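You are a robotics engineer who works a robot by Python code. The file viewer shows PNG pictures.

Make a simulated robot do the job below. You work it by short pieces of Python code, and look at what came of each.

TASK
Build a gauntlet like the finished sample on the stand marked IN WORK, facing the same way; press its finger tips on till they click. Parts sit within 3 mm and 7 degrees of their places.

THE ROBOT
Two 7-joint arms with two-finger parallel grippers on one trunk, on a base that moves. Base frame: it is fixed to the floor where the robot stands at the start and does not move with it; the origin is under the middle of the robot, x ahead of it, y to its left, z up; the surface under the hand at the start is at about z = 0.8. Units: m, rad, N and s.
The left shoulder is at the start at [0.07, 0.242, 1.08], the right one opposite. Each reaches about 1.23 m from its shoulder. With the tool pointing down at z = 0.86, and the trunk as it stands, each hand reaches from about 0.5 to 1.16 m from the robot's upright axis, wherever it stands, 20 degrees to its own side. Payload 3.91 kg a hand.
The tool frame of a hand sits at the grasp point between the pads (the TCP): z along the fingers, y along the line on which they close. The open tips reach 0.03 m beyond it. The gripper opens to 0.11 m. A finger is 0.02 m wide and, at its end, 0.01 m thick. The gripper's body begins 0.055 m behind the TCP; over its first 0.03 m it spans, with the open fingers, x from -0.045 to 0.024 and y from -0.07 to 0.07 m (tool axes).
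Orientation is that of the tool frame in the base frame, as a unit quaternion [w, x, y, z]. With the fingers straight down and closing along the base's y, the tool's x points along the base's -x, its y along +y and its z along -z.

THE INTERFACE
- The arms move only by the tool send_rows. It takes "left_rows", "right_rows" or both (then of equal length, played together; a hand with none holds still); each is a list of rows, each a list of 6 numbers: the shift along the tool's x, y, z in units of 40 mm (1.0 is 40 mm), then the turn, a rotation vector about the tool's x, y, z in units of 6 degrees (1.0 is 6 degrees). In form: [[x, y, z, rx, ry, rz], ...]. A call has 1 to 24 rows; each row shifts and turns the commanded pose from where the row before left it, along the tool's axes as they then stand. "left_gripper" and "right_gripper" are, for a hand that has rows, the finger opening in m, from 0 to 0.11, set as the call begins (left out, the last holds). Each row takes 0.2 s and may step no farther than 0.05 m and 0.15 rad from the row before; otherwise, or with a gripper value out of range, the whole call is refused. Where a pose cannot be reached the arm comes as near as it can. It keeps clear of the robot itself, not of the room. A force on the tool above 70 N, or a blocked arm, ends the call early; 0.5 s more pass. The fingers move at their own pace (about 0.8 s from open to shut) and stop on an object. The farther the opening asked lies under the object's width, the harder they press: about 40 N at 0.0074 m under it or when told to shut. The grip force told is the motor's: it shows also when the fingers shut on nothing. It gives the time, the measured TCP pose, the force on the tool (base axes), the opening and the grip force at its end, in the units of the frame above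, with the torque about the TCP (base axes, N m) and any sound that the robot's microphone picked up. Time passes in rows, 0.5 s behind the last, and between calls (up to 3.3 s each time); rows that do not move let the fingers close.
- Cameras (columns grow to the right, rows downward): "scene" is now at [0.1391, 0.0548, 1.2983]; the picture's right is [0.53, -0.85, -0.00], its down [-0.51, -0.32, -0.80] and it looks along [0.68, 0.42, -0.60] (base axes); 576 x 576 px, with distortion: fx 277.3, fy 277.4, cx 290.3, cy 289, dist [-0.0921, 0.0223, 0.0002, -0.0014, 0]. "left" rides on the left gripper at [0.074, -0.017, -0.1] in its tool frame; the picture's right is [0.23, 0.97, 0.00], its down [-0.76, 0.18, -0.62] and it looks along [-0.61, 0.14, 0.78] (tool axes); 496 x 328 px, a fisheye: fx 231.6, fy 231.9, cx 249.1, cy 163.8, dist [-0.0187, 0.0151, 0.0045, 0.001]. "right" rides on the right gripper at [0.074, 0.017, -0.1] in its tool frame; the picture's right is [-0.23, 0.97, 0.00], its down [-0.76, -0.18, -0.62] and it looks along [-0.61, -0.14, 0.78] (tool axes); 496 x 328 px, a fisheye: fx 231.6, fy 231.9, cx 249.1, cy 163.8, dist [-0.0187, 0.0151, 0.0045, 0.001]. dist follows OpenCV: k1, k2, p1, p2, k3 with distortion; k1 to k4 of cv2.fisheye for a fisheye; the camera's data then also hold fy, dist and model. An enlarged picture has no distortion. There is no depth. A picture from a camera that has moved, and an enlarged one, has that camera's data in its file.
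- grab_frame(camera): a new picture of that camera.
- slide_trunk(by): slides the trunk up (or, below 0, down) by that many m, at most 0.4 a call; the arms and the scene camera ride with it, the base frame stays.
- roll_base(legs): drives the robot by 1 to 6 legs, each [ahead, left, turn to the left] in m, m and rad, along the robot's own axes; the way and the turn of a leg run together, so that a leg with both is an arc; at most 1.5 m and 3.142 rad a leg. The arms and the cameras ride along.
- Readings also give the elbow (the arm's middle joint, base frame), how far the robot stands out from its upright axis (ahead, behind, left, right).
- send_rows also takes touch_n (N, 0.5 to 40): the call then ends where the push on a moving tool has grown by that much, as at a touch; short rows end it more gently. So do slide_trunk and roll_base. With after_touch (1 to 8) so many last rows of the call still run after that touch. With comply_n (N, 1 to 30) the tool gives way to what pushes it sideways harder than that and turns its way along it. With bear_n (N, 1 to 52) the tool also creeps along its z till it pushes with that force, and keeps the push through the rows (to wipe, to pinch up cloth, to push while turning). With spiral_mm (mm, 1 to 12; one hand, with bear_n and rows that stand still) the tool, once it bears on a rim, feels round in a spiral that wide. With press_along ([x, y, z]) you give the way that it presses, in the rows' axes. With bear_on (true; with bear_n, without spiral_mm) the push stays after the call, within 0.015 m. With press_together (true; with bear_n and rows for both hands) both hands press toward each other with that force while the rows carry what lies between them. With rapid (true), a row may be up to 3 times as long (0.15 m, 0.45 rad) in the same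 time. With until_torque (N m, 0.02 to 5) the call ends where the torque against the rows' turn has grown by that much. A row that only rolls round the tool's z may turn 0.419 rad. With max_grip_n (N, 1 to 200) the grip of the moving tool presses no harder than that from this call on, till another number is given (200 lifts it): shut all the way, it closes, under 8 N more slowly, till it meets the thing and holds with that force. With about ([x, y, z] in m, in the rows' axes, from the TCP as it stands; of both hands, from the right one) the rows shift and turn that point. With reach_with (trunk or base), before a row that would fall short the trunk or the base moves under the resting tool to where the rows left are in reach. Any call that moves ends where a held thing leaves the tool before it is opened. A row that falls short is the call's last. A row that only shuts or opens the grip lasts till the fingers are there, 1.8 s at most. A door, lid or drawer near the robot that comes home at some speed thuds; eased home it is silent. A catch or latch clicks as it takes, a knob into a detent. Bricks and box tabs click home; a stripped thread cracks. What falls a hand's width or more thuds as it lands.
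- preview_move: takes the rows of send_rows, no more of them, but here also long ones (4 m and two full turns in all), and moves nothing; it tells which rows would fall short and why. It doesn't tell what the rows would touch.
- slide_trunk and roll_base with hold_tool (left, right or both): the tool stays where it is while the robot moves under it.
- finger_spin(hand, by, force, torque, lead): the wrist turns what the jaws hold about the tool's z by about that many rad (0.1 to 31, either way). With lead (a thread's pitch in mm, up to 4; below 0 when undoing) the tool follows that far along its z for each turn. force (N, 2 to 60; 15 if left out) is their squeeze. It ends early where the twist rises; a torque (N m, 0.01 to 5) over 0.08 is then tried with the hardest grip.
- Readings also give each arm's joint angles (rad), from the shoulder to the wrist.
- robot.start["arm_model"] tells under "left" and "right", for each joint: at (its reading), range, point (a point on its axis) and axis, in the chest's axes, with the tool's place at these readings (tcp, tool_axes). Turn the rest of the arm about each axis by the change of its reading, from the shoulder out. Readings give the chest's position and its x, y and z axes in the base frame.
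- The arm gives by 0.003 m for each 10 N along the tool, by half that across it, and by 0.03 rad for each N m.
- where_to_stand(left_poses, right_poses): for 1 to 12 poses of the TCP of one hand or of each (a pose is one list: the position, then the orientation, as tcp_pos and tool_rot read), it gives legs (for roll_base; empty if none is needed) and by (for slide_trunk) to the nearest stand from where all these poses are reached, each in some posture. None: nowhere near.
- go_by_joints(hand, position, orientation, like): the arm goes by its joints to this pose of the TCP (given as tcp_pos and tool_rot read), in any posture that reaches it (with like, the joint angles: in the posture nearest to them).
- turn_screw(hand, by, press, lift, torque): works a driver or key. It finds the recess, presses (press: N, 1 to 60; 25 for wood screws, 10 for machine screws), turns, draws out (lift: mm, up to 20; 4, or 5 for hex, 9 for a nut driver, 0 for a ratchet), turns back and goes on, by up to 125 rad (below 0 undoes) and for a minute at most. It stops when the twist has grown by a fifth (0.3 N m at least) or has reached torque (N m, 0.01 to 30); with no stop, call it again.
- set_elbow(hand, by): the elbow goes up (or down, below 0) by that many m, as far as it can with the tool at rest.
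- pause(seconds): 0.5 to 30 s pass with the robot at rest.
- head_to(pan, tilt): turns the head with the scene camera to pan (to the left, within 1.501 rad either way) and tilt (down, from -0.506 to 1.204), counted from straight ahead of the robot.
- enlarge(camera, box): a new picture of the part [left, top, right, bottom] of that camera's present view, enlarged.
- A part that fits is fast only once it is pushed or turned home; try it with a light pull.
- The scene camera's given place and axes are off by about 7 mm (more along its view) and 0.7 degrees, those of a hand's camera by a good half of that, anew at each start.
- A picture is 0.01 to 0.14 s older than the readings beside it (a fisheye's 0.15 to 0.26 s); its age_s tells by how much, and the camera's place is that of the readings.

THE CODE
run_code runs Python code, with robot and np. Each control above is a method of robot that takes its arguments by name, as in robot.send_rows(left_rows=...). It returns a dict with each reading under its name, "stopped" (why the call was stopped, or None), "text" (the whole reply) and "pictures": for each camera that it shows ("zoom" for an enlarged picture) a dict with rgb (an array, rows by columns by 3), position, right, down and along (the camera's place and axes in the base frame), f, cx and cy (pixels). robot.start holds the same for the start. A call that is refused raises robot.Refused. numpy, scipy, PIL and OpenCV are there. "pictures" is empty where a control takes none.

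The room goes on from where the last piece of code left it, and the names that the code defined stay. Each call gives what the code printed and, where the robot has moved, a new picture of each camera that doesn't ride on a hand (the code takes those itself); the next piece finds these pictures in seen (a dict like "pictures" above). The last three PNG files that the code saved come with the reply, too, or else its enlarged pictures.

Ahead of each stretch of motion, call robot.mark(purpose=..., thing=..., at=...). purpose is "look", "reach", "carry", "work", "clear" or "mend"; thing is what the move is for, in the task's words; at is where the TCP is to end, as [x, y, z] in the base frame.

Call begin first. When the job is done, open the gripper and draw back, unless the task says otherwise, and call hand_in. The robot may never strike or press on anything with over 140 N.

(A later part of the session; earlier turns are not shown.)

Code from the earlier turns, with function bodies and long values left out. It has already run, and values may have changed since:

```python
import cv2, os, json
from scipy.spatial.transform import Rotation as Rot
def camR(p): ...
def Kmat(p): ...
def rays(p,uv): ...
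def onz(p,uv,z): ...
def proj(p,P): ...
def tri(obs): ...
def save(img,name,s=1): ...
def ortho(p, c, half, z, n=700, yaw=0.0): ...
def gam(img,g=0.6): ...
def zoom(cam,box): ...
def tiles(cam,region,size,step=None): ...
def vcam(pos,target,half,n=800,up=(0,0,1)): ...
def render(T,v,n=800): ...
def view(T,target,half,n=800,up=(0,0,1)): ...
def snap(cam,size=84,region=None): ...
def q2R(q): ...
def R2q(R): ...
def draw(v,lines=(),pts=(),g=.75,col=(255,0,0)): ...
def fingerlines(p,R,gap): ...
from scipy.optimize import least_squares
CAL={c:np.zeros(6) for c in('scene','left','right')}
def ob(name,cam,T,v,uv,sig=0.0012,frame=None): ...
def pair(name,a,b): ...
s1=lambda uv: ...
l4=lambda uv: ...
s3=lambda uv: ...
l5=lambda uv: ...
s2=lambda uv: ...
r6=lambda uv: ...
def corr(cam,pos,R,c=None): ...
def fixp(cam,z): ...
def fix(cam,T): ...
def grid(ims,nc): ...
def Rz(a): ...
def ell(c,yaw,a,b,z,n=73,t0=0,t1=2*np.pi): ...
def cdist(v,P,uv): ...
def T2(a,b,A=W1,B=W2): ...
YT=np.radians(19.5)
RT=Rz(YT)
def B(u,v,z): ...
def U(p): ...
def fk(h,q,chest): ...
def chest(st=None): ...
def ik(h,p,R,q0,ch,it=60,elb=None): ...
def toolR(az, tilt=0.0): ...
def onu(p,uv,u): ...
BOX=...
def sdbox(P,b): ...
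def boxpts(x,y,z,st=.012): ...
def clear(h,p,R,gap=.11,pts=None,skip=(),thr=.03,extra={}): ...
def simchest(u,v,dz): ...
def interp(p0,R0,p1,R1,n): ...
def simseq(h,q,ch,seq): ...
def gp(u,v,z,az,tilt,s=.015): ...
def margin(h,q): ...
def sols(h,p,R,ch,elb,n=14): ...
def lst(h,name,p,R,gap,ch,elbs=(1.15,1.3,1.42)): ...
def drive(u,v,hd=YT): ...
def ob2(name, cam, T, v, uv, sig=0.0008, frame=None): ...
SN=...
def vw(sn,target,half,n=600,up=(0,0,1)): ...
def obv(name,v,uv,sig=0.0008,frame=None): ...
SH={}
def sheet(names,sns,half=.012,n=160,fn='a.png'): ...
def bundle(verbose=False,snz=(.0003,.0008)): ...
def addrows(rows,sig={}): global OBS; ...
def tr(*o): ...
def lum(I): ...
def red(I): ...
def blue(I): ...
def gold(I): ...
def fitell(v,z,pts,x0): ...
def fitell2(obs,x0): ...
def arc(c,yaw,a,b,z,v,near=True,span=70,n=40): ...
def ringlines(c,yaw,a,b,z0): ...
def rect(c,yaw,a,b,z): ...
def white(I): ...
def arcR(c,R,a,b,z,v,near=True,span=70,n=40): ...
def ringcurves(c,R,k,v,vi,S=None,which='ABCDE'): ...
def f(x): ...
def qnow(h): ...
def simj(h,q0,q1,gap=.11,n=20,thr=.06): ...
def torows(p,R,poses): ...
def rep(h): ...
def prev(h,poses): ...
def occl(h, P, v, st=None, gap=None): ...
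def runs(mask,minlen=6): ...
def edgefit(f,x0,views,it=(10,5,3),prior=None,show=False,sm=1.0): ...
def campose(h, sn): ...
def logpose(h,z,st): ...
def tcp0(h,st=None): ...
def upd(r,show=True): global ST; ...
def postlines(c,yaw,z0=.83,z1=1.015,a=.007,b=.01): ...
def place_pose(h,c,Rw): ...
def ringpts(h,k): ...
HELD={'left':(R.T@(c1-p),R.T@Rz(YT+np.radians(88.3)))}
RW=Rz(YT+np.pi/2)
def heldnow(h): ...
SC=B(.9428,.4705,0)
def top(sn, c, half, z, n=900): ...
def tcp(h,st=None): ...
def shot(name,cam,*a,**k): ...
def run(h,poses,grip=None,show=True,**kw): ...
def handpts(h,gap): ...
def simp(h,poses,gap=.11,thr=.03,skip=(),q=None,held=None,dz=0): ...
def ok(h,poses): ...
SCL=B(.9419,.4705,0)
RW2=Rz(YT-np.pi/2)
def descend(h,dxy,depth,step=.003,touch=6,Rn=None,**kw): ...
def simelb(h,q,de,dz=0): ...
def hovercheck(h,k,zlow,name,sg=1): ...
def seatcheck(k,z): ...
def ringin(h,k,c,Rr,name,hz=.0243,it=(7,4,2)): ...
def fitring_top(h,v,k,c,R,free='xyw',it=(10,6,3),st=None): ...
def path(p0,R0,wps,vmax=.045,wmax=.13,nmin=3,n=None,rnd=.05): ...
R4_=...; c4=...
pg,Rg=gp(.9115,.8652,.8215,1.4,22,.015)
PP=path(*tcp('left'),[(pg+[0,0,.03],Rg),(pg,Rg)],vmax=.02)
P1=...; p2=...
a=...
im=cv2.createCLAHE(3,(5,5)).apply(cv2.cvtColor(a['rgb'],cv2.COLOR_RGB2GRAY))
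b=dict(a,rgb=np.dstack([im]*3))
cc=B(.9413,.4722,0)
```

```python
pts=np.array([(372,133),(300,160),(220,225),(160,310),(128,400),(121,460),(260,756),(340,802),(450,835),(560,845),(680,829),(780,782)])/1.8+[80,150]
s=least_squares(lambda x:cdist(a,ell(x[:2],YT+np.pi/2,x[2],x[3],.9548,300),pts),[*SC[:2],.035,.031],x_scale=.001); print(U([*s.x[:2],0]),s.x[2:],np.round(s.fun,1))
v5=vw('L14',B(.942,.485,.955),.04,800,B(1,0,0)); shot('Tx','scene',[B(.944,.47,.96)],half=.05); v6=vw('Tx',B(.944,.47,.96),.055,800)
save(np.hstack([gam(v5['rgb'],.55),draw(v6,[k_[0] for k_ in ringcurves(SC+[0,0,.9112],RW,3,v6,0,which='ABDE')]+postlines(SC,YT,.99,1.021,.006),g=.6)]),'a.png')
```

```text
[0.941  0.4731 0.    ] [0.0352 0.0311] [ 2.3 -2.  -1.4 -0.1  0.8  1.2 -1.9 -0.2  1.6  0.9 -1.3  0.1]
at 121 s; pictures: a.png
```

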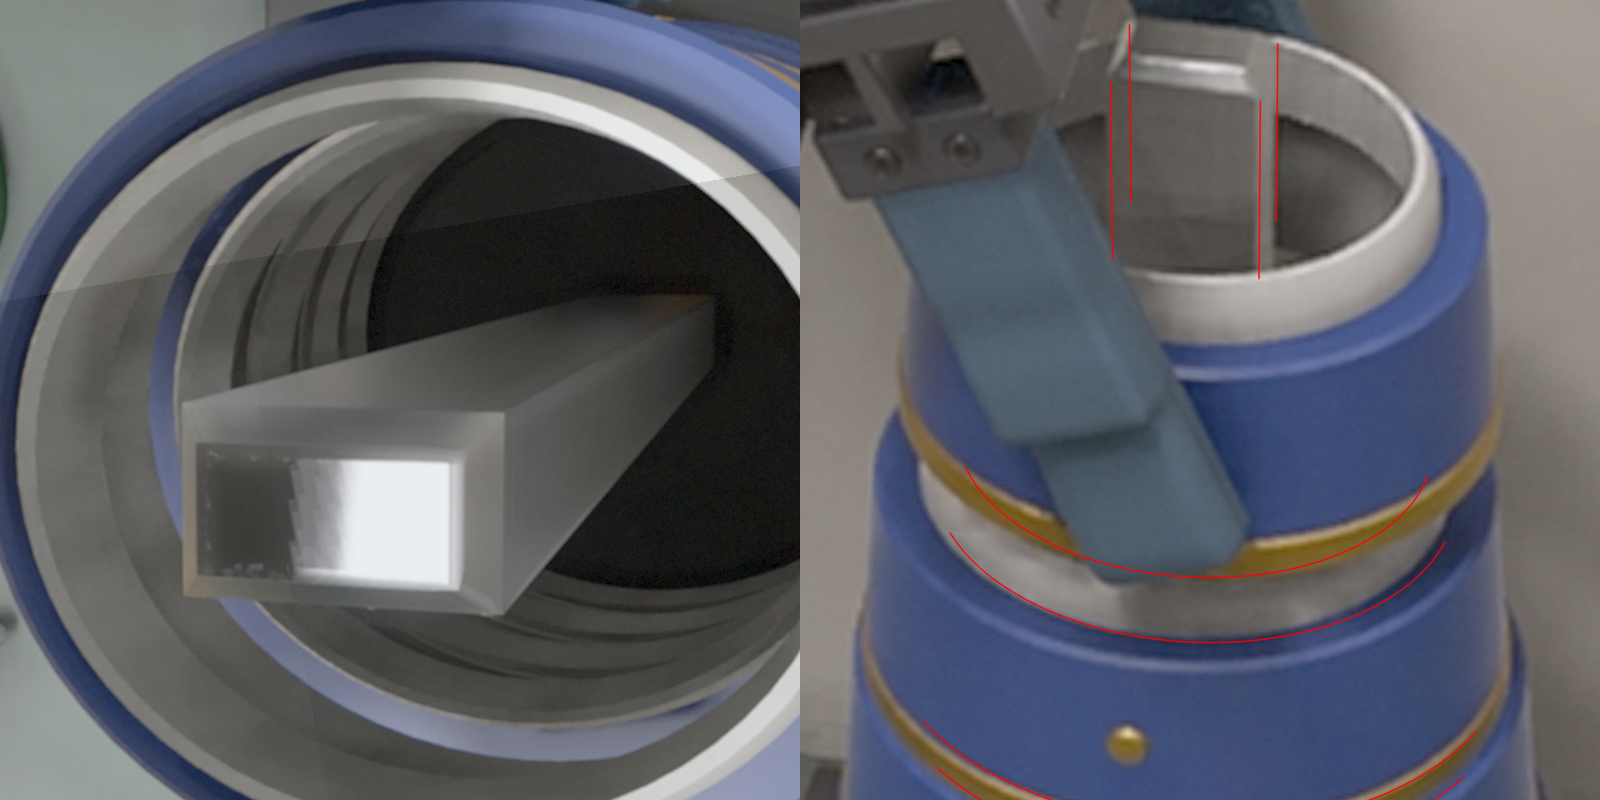

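```python
r=descend('left',(-.001,.0019),.024); print(U(heldnow('left')[0])); seatcheck(4,.9445)
```

```text
t 123.4 stopped: stopped in row 9 (left hand): the force on the tool changed by as much as was asked; the commanded pose now lies on the row's line, as far along as the tool got | ["stopped in row 9 (left hand): the force on the tool changed by as much as was asked; the commanded pose now lies on the row's line, as far along as the tool got"]
left U [0.94   0.4769 0.9876] F [0.  0.  1.7] T [-0.02 -0.02 -0.01] gap 0.0699 22.3 q [ 1.53  0.7  -1.93  1.57 -1.3   0.9  -0.84] elb [0.61 0.89 1.36]
   err mm [-1.2 -1.3  9.9] mrad [-1.7  0.6 -0.5] dev [[-0.0, 0.6, -0.5], [0.0, -0.6, 0.5]]
[0.9402 0.4712 0.95  ]
at 123 s; pictures: scene, a.png
```

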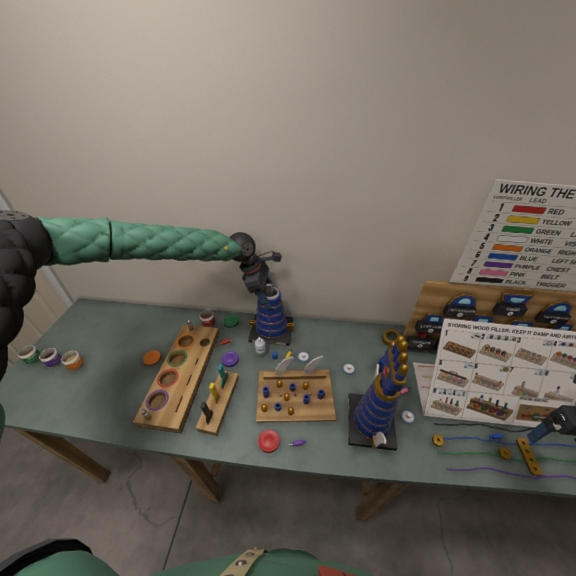

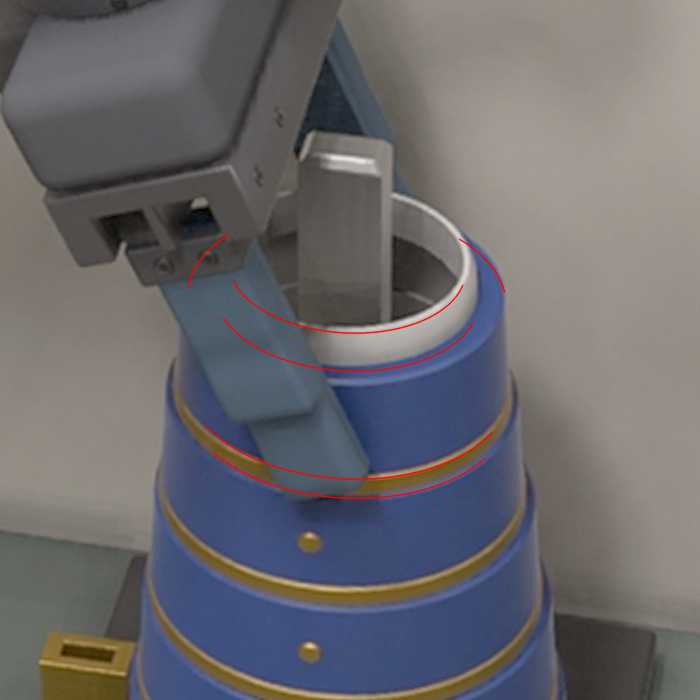

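```python
BOX['stack']=(.895,.99,.415,.527,.8,.99); BOX['board']=(.905,.918,-.6,0.0,.8,1.105); BOX['boardF']=(.872,.905,-.6,-.012,.8,1.0); BOX['gusset']=(.918,1.016,-.06,-.034,.8,1.0)
BOX['palm']=(.778,.862,.005,.102,.8,.932)
p,R=tcp('left'); tilt=28
pL,RL=gp(.9457,.0243,.7982+.0145+.06,-90,tilt,.022); pg,_=gp(.9457,.0243,.7982+.0145,-90,tilt,.022)
PP=path(p,R,[(p-R[:,2]*.05+[0,0,.08],R),(B(.925,.30,1.12),None),(pL+B(0,.03,.09),RL),(pL,RL)],rnd=.05); q=simp('left',PP,gap=.088,thr=.04,skip=('stack',)); print(ok('left',PP))
q=simp('left',path(pL,RL,[(pg,RL)]),gap=.086,q=q,thr=.04)
sv=HELD['left']; HELD['left']=(RL.T@(B(.9457,.0243,.7982)-pg),RL.T@Rz(YT-np.radians(31)))
ph,Rh=place_pose('left',SCL+[0,0,1.06],RW); p2,_=place_pose('left',SCL+[0,0,.978],RW)
cp=np.vstack([ell((0,0),0,.037,.034,0,25),ell((0,0),0,.035,.032,.017,25)])@HELD['left'][1].T+HELD['left'][0]
P1=path(pg,RL,[(pg+B(0,.01,.12),RL),(B(.90,.26,1.10),None),(ph+[0,0,.02],Rh),(p2,Rh)]); simp('left',P1,gap=.07,q=q,thr=.04,held=cp); HELD['left']=sv
```

```text
17 rows; q [ 1.33 -0.02 -1.88  1.02 -1.3   0.77 -0.67] margin 0.38 q6min 0.77 elb [0.7  0.52 1.25] {'fing-wall': (22, 14), 'fing-post': (32, 0), 'body-wall': (24, 14), 'body-post': (35, 0), 'wrist-wall': (34, 14), 'fing-palm': (25, 14), 'fing-board': (12, 16), 'fing-boardF': (24, 16), 'cam-board': (28, 16), 'body-palm': (27, 15), 'body-board': (39, 16), 'cam-gusset': (39, 16)}
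True
3 rows; q [ 1.25 -0.06 -1.88  0.92 -1.3   0.75 -0.75] margin 0.35 q6min 0.75 elb [0.68 0.5  1.21] {'fing-wall': (23, 0), 'fing-board': (12, 0), 'fing-palm': (26, 0), 'fing-boardF': (24, 0), 'body-wall': (24, 0), 'body-board': (39, 0), 'body-palm': (27, 0), 'cam-board': (28, 0), 'cam-gusset': (33, 1), 'wrist-wall': (34, 0), 'fing-table': (1, 2)}
23 rows; q [ 1.78  0.47 -2.26  1.75 -2.02  1.09  2.01] margin 0.3 q6min 0.6 elb [0.66 0.78 1.47] {'fing-table': (16, 0), 'fing-wall': (31, 0), 'fing-board': (13, 0), 'fing-palm': (33, 2), 'fing-boardF': (25, 0), 'body-wall': (24, 0), 'body-palm': (27, 0), 'cam-board': (28, 0), 'cam-gusset': (34, 0), 'wrist-wall': (34, 0), 'held-table': (13, 0), 'held-board': (3, 0), 'held-boardF': (21, 0), 'held-gusset': (25, 0), 'fing-post': (22, 21), 'fing-stack': (-9, 22), 'held-post': (19, 21), 'held-stack': (-12, 22)}
at 123 s; pictures: scene
```

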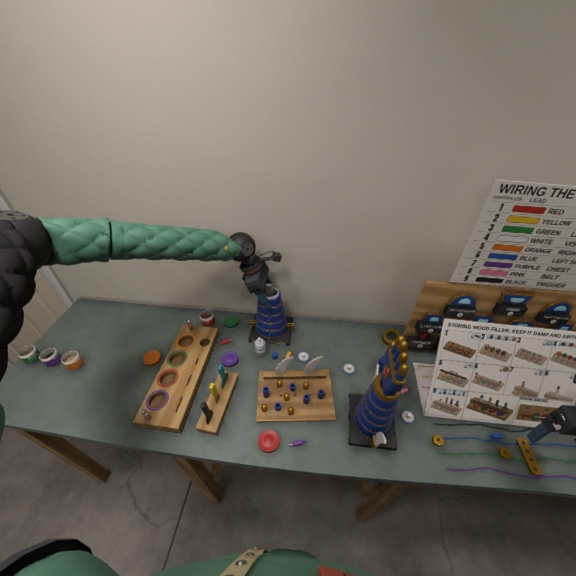

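```python
pL=pL+B(0,.008,0)
PP=path(p,R,[(p-R[:,2]*.05+[0,0,.08],R),(B(.925,.30,1.12),None),(pL+B(0,.03,.09),RL),(pL,RL)],rnd=.05,vmax=.04)
if ok('left',PP):
    robot.mark(purpose='clear',thing='fifth forearm ring',at=list(p-R[:,2]*.05+[0,0,.08]))
    run('left',[(p,R)],grip=.088,show=False)
    robot.mark(purpose='reach',thing='gold wrist cuff',at=list(pg))
    run('left',PP)
    seatcheck(4,.945); os.replace('a.png','b.png')
    shot('L15','left',region=[150,10,480,230]); a=top('L15',B(.935,.024,0),.06,.8155,800); b=vw('L15',B(.82,.06,.87),.085,800,B(1,0,0))
    save(np.hstack([draw(a,[ell(B(.9457,.0243,0),YT-np.radians(31),.0348,.0316,.8155),ell(B(.9457,.0243,0),YT-np.radians(31),.0223,.0202,.8155)]),gam(b['rgb'],.7)]),'a.png')
```

```text
t 128.3 stopped: None | []
left U [0.9464 0.0433 0.8918] F [0.1 0.1 0.3] T [-0.02  0.02 -0.01] gap 0.088 0.0 q [ 1.35  0.   -1.89  1.07 -1.31  0.76 -0.65] elb [0.7  0.53 1.26]
   err mm [ 0.7  0.7 -0.4] mrad [-0.4  2.7 -1.4] dev [[1.8, 1.1, 0.1], [-1.2, -0.5, -0.5], [-0.7, -0.7, 0.4]]
at 128 s; pictures: scene, b.png, a.png
```

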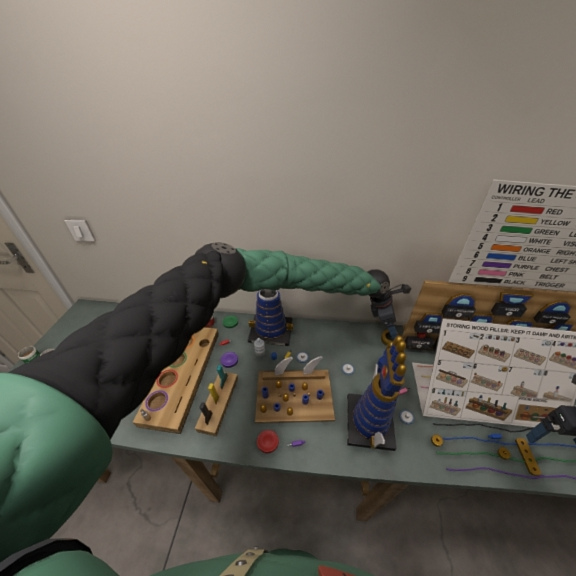

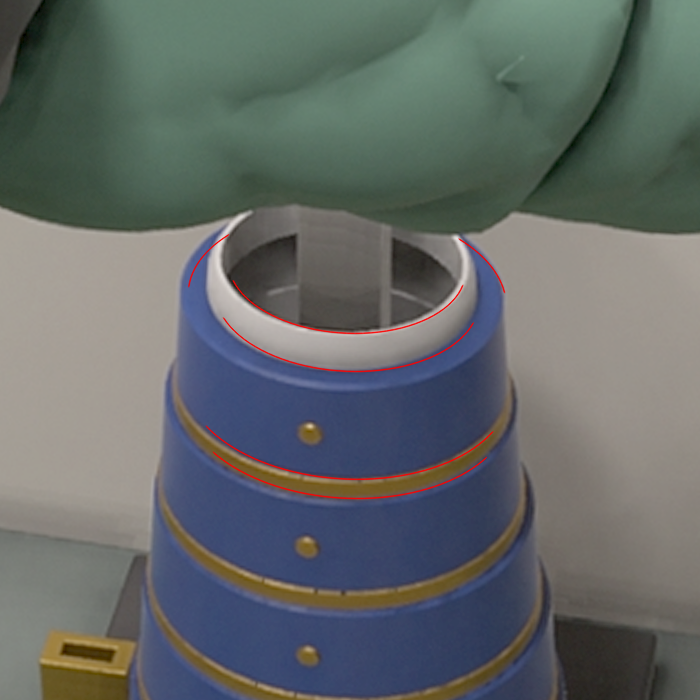

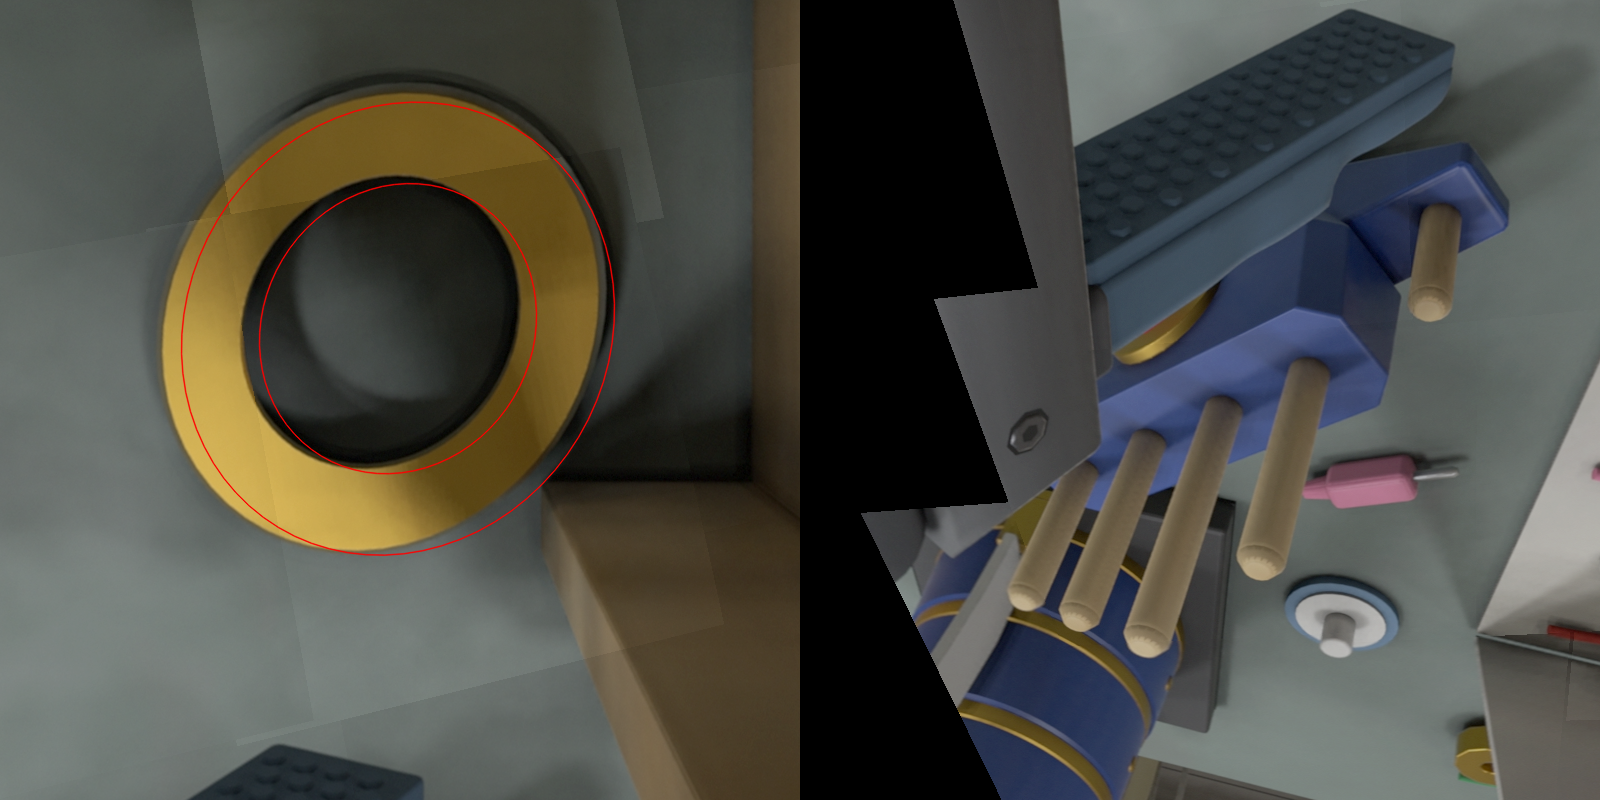

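```python
def fitcuff(h,sn,c,R,it=(22,10,4,2),free=''):
    v=vw(sn,c+[0,0,.017],.055,700,B(1,0,0)); t=np.linspace(0,2*np.pi,200); m=np.array([1,1,0,'r' in free,'r' in free,1,1,1,1,1.])
    def cur(x):
        x=x*m; RR=Rot.from_rotvec(x[3:6]).as_matrix()@R; E=lambda a_,b_:np.c_[a_*np.cos(t),b_*np.sin(t),np.full(len(t),.0173)]@RR.T+c+x[:3]
        return [E(.0223+x[6],.0202+x[7]),E(.0348+x[8],.0316+x[9])]
    sel=[]
    for i,P in enumerate(cur(np.zeros(10))):
        out=P-P.mean(0); out/=np.linalg.norm(out,axis=1,keepdims=True); d=v['position']-P; d/=np.linalg.norm(d,axis=1,keepdims=True); fac=(out*d).sum(1)
        sel+=[(i,r) for r in runs(~occl(h,P,v)&((fac>-.2) if i==0 else (fac<-.1)))]
    def f(x):
        C=cur(x); return [(C[i][r],gold,[1,-1][i],[0],C[i].mean(0)) for i,r in sel]
    x=edgefit(f,np.zeros(10),[v],it=it,prior=lambda x:x/np.array([1,1,1,.03,.03,1,.0005,.0005,.0005,.0005]),show=True)*m
    print('shift',np.round(U(x[:3])*1000,2),'rot deg',np.round(np.degrees(U(x[3:6])),2),'size',np.round(x[6:]*1000,2))
    return c+x[:3],Rot.from_rotvec(x[3:6]).as_matrix()@R,draw(v,[q[0] for q in f(x)])
cc,Rc,im0=fitcuff('left','L15',B(.9467,.0268,.7982),Rz(YT-np.radians(31))); print(U(cc))
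pg,Rg=gp(*U(cc)[:2],.7982+.015,-90,tilt,.022)
PP=path(*tcp('left'),[(pg+B(0,.003,.03),Rg),(pg,Rg)],vmax=.02); simp('left',PP,gap=.088,thr=.025)
if ok('left',PP) and np.linalg.norm(cc-B(.9467,.0268,.7982))<.002:
    r=run('left',PP,touch_n=6); p,R=tcp('left')
    if not r['stopped'] and np.linalg.norm(p-pg)<.004:
        run('left',[(p,R)],grip=0.0)
        shot('L16','left',region=[150,20,360,230]); c2,R2_,im=fitcuff('left','L16',cc,Rc); p,R=tcp('left'); HELD['left']=(R.T@(c2-p),R.T@R2_); print(R.T@(c2+[0,0,.015]-p))
        save(np.hstack([im0,im]),'a.png')
```

```text
n 357 med 0.2 shift [-0.01  0.13  0.  ] rot deg [ 0.    0.   -3.22] size [ 0.54 -0.14  0.83 -0.36]
[0.9467 0.0269 0.7982]
4 rows; q [ 1.26 -0.04 -1.88  0.93 -1.29  0.74 -0.75] margin 0.36 q6min 0.74 elb [0.68 0.5  1.21] {'fing-wall': (21, 0), 'fing-board': (15, 3), 'body-wall': (23, 0), 'fing-table': (1, 3)}
t 131.1 stopped: None | []
left U [0.9468 0.0364 0.8329] F [-0.4  0.7  0.4] T [0.   0.01 0.  ] gap 0.088 0.0 q [ 1.27 -0.04 -1.89  0.95 -1.31  0.74 -0.72] elb [0.68 0.51 1.21]
   err mm [ 0.1 -0.9  0.3] mrad [ 0.9 -1.8 -1.9] dev [[0.5, -0.4, 1.1], [-0.2, -1.3, -0.5], [-0.1, 0.9, -0.3]]
t 132.4 stopped: None | []
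left U [0.9465 0.0358 0.8329] F [-0.2  0.4  1.1] T [-0.03  0.03 -0.01] gap 0.0694 23.0 q [ 1.27 -0.04 -1.9   0.95 -1.31  0.74 -0.71] elb [0.69 0.51 1.21]
   err mm [-0.3 -0.6 -0. ] mrad [2.4 0.7 3. ] dev [[-0.5, -0.3, 0.8], [-0.2, -1.0, -0.9], [0.3, 0.6, 0.0]]
n 302 med 0.23 shift [-0.48  0.19  0.  ] rot deg [ 0.    0.   -1.06] size [ 0.41 -0.22  0.6  -0.51]
[-0.0015  0.0003  0.0214]
at 132 s; pictures: scene, a.png
```

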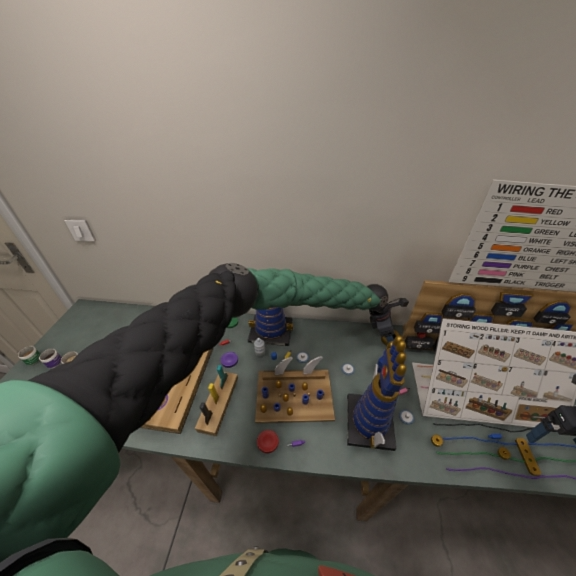

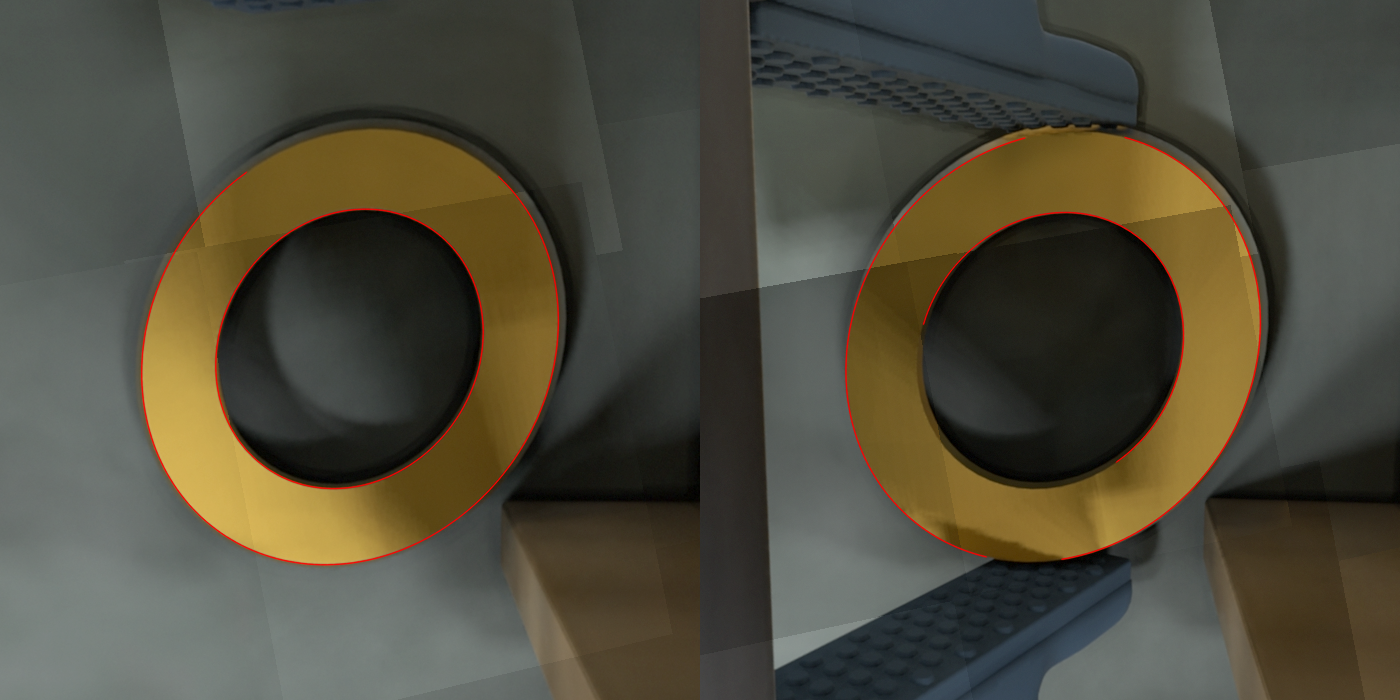

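```python
p,R=tcp('left'); SCL=B(.9415,.4715,0)
ph,Rh=place_pose('left',SCL+[0,0,1.06],RW); p2,_=place_pose('left',SCL+[0,0,.997],RW)
cp=np.vstack([ell((0,0),0,.038,.033,0,25),ell((0,0),0,.0355,.031,.017,25)])@HELD['left'][1].T+HELD['left'][0]
P1=path(p,R,[(p+B(.002,.008,.02),R),(p+B(0,.035,.13),R),(B(.90,.27,1.11),None),(ph+[0,0,.02],Rh),(p2,Rh)],vmax=.04); q=simp('left',P1,gap=.07,thr=.03,held=cp,skip=('table',))
robot.mark(purpose='carry',thing='gold wrist cuff',at=list(p2-[0,0,.018]))
if len(P1)<=24 and ok('left',P1):
    run('left',P1)
    shot('L17','left',region=[150,20,360,230]); c,Rr_=heldnow('left'); c2,R2_,im=fitcuff('left','L17',c,Rr_,it=(10,4,2)); print(U(c2))
    a=top('L17',SC,.05,1.0143,700); shot('Tx','scene',[B(.944,.47,1.0)],half=.05); v6=vw('Tx',B(.944,.47,1.0),.065,700)
    save(np.hstack([im,draw(a,postlines(SCL,YT,.99,1.0212,.006)+[rect(SCL,YT,.006,.01,1.0212)]),gam(v6['rgb'],.6)]),'a.png')
```

```text
22 rows; q [ 1.79  0.48 -2.25  1.75 -1.97  1.13  2.04] margin 0.32 q6min 0.6 elb [0.66 0.78 1.48] {'fing-wall': (29, 0), 'fing-board': (19, 0), 'body-wall': (22, 0), 'body-palm': (29, 0), 'held-board': (12, 0), 'held-boardF': (29, 0), 'held-post': (18, 21), 'fing-post': (20, 20), 'fing-stack': (10, 21), 'held-stack': (7, 21)}
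t 137.3 stopped: None | []
left U [0.9329 0.4668 1.0311] F [ 0.5 -0.2 -0.2] T [ 0.02 -0.02  0.02] gap 0.0694 23.2 q [ 1.79  0.5  -2.21  1.78 -1.99  1.18  2.04] elb [0.65 0.8  1.46]
   err mm [-1.3  0.1 -0.5] mrad [-0.9 -0.6 -2.6] dev [[-2.1, -1.2, -0.8], [0.8, 1.3, 0.3], [1.3, -0.1, 0.5]]
n 307 med 0.22 shift [-0.09 -0.    0.  ] rot deg [ 0.    0.   -0.45] size [ 0.38 -0.22  0.57 -0.54]
[0.9401 0.4715 0.9965]
at 137 s; pictures: scene
```

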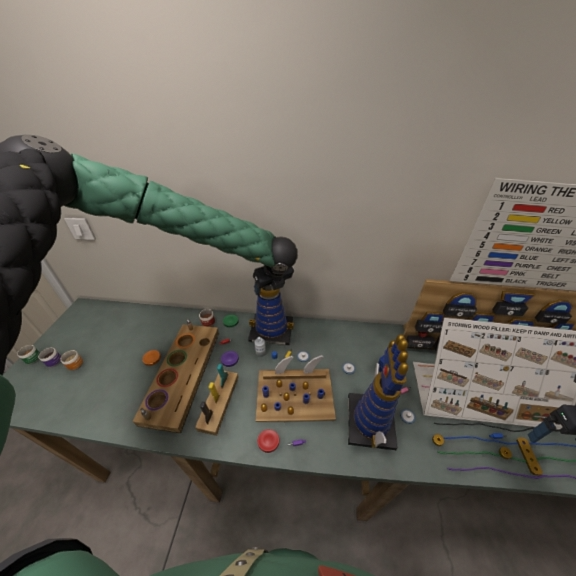

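View /workdir/runs/start0/a.png

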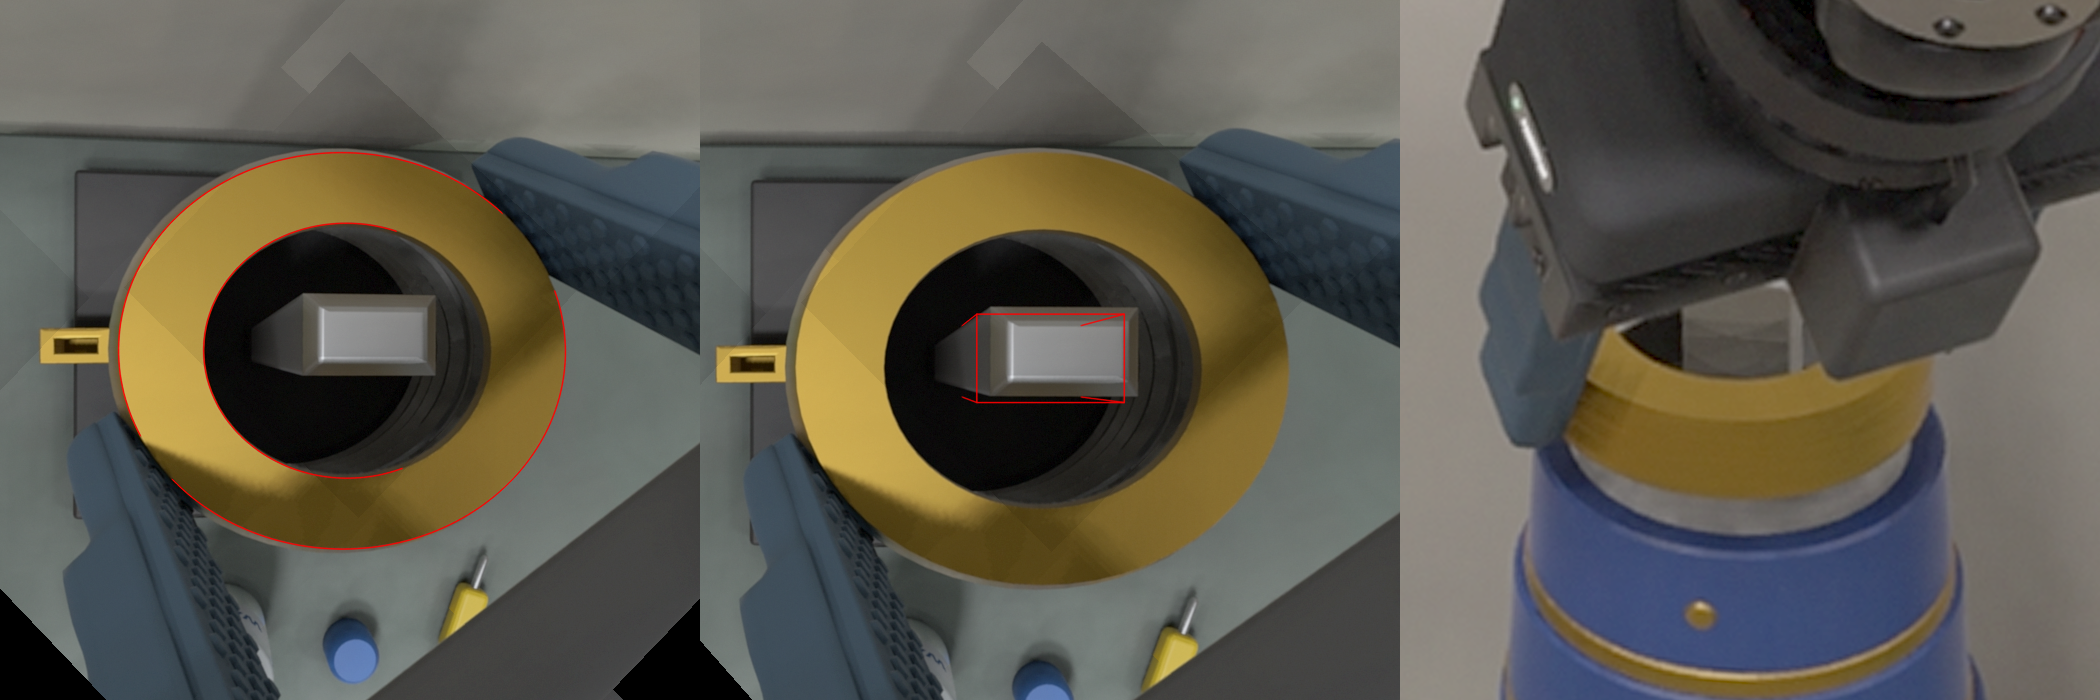

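```python
obv('postTop',a,(363.5,351.5),.0012)
r=descend('left',(.0019,-.0016),.023); print(U(heldnow('left')[0]))
shot('L18','left',region=[170,40,340,210]); a=top('L18',SC,.05,.996,700); shot('Tx','scene',[B(.944,.47,.99)],half=.05); v6=vw('Tx',B(.944,.47,.99),.065,700)
save(np.hstack([gam(a['rgb'],.7),gam(v6['rgb'],.6)]),'a.png')
```

```text
t 139.5 stopped: stopped in row 8 (left hand): the force on the tool changed by as much as was asked; the commanded pose now lies on the row's line, as far along as the tool got | ["stopped in row 8 (left hand): the force on the tool changed by as much as was asked; the commanded pose now lies on the row's line, as far along as the tool got"]
left U [0.935  0.4654 1.0169] F [-0.7 -0.1  2. ] T [ 0.05 -0.01 -0.01] gap 0.0694 23.1 q [ 1.76  0.49 -2.21  1.76 -2.01  1.17  2.04] elb [0.66 0.79 1.46]
   err mm [0.1 0.2 8.7] mrad [-0.8 -0.1 -2.5] dev [[-0.7, -0.3, -0.1], [0.7, 0.3, 0.1]]
[0.9423 0.47   0.9822]
at 139 s; pictures: scene, a.png
```

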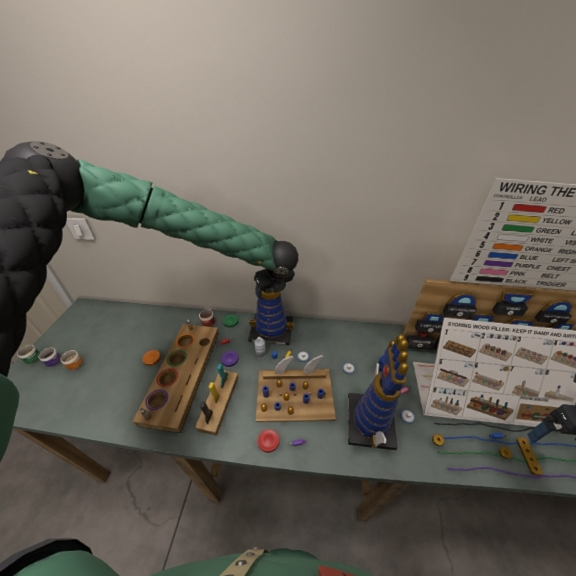

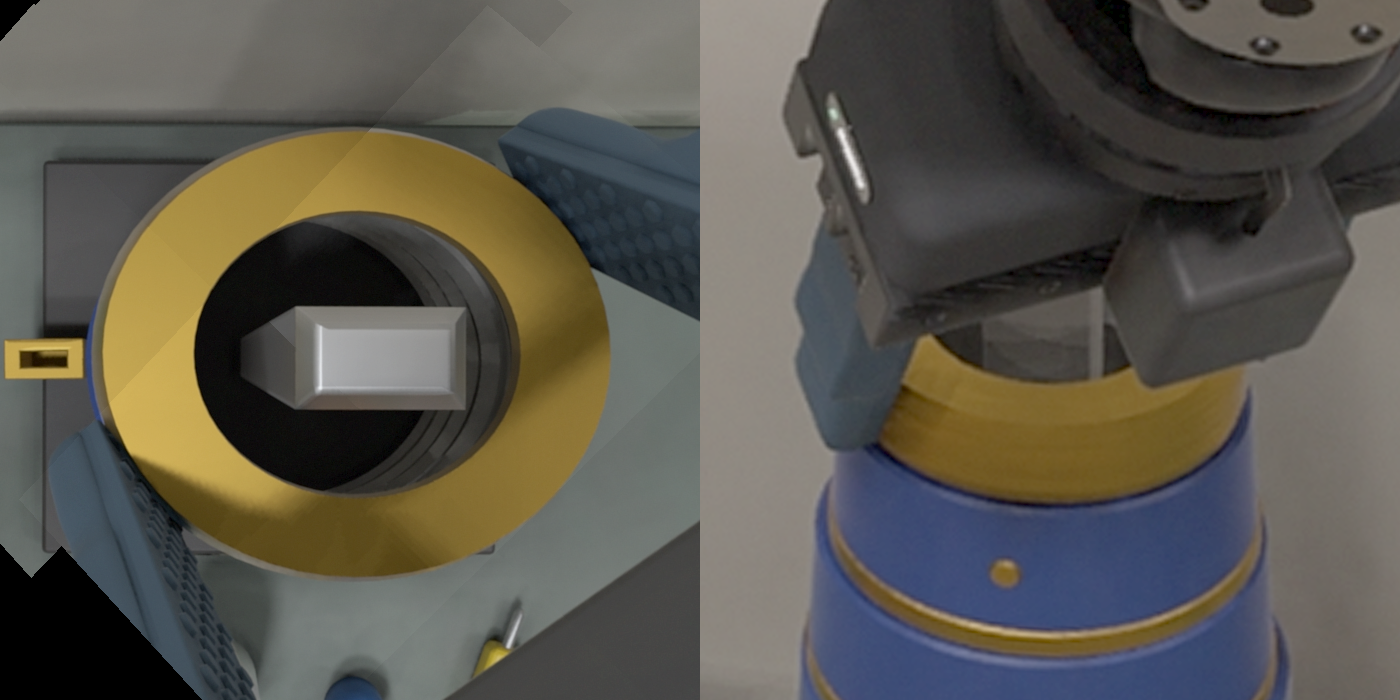

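```python
def front(sn,c,half,n=700,yaw=0.):
    # rectified view of the upright plane through c facing -u (turned by yaw): right=-v, down=-z
    cam,T=SN[sn]; p,R=corr(cam,np.array(T[0]['position'],float),camR(T[0])); A=RT@Rz(yaw); al=A[:,0]; rt=-A[:,1]; dn=np.array([0,0,-1.])
    d=np.array(c)-p; H=d@al; f=n/2/half*H
    v=dict(position=p,right=rt,down=dn,along=al,f=f,cx=(n-1)/2-d@rt*f/H,cy=(n-1)/2-d@dn*f/H)
    dd=d/np.linalg.norm(d); v=render([fixp(cam,z) for z in T if rays(fixp(cam,z),[[z['rgb'].shape[1]/2]*2])[0]@dd>.85],v,n); v['cal']=CAL[cam].copy(); v['sn']=sn; return v
a=top('L2',B(.75,.35,0),.1,.826,900); b=front('T0',B(.752,.35,.865),.1,900)
save(np.hstack([gam(a['rgb'],.75),gam(b['rgb'],.75)]),'a.png')
c=front('L2',B(.627,.13,.88),.13,900,yaw=-np.pi/2-np.radians(2)); save(gam(c['rgb'],.7),'b.png')
```

```text
at 139 s; pictures: a.png, b.png
```

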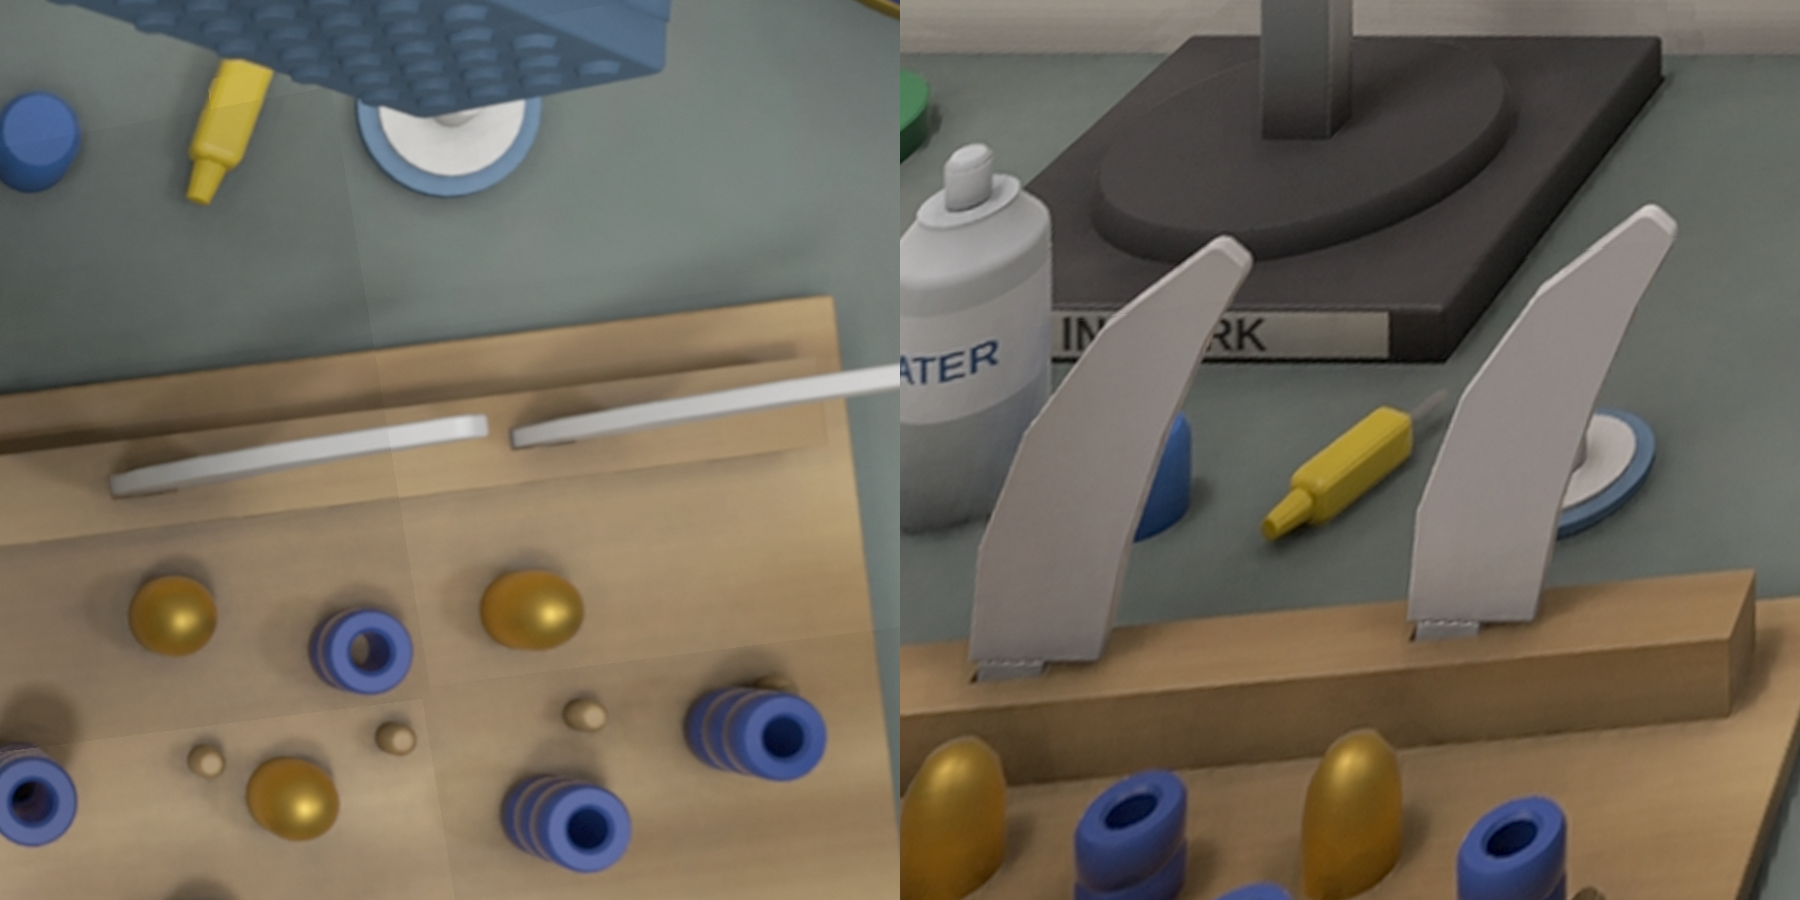

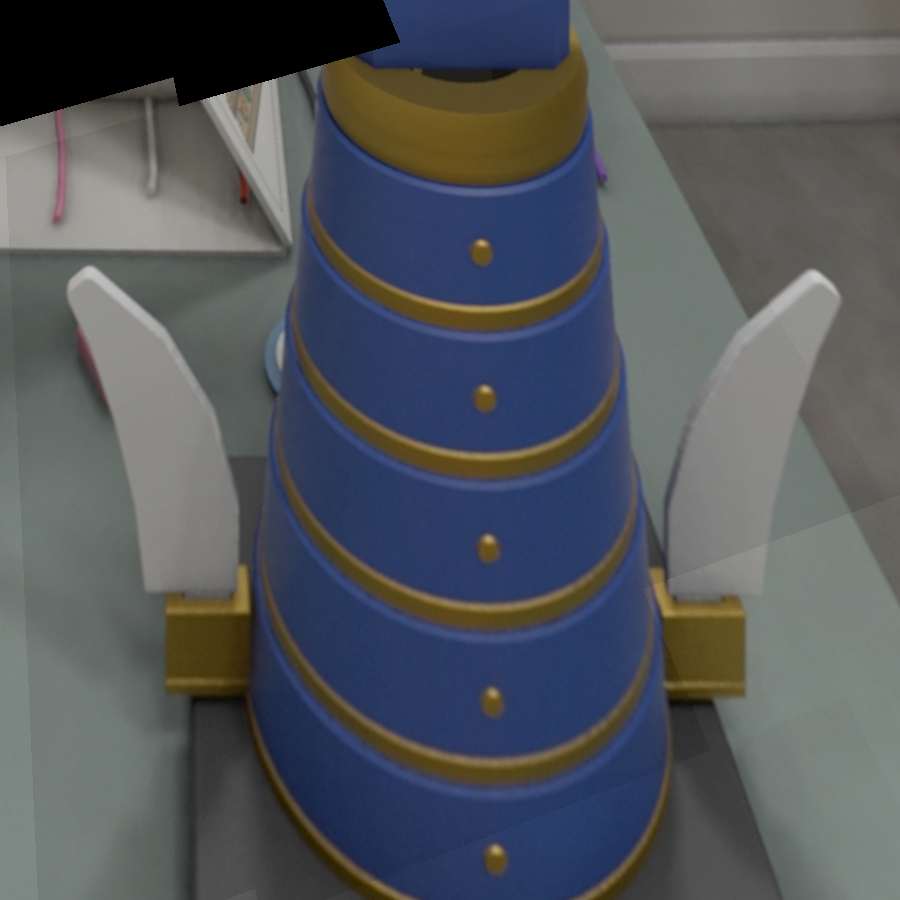

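```python
print('tipA',tr((a,(478,426)),(b,(333,248))),'baseA',tr((a,(113,488)),(b,(73,657))),'baseB',tr((a,(514,439)),(b,(510,618))))
for uv in[(113,497),(177,491),(514,448),(577,442)]: print(U(onz(a,uv,.8235)))
FY=np.radians(7)
ims=[]
for sn in('T0','T1'):
    for c in(B(.7418,.405,.87),B(.7527,.316,.87)):
        v=front(sn,c,.062,480,yaw=FY); ims.append(gam(v['rgb'],.75)); SH[sn,round(U(c)[1],2)]=v
save(np.hstack(ims),'a.png')
```

```text
tipA (array([0.7477, 0.3731, 0.9126]), array([0.1, 0.1])) baseA (array([0.7411, 0.4254, 0.8279]), array([0.4, 0.4])) baseB (array([0.7521, 0.3364, 0.8276]), array([0.2, 0.2]))
[0.7396 0.4244 0.8235]
[0.7409 0.4101 0.8235]
[0.7505 0.3348 0.8235]
[0.7519 0.3207 0.8235]
at 139 s; pictures: a.png
```

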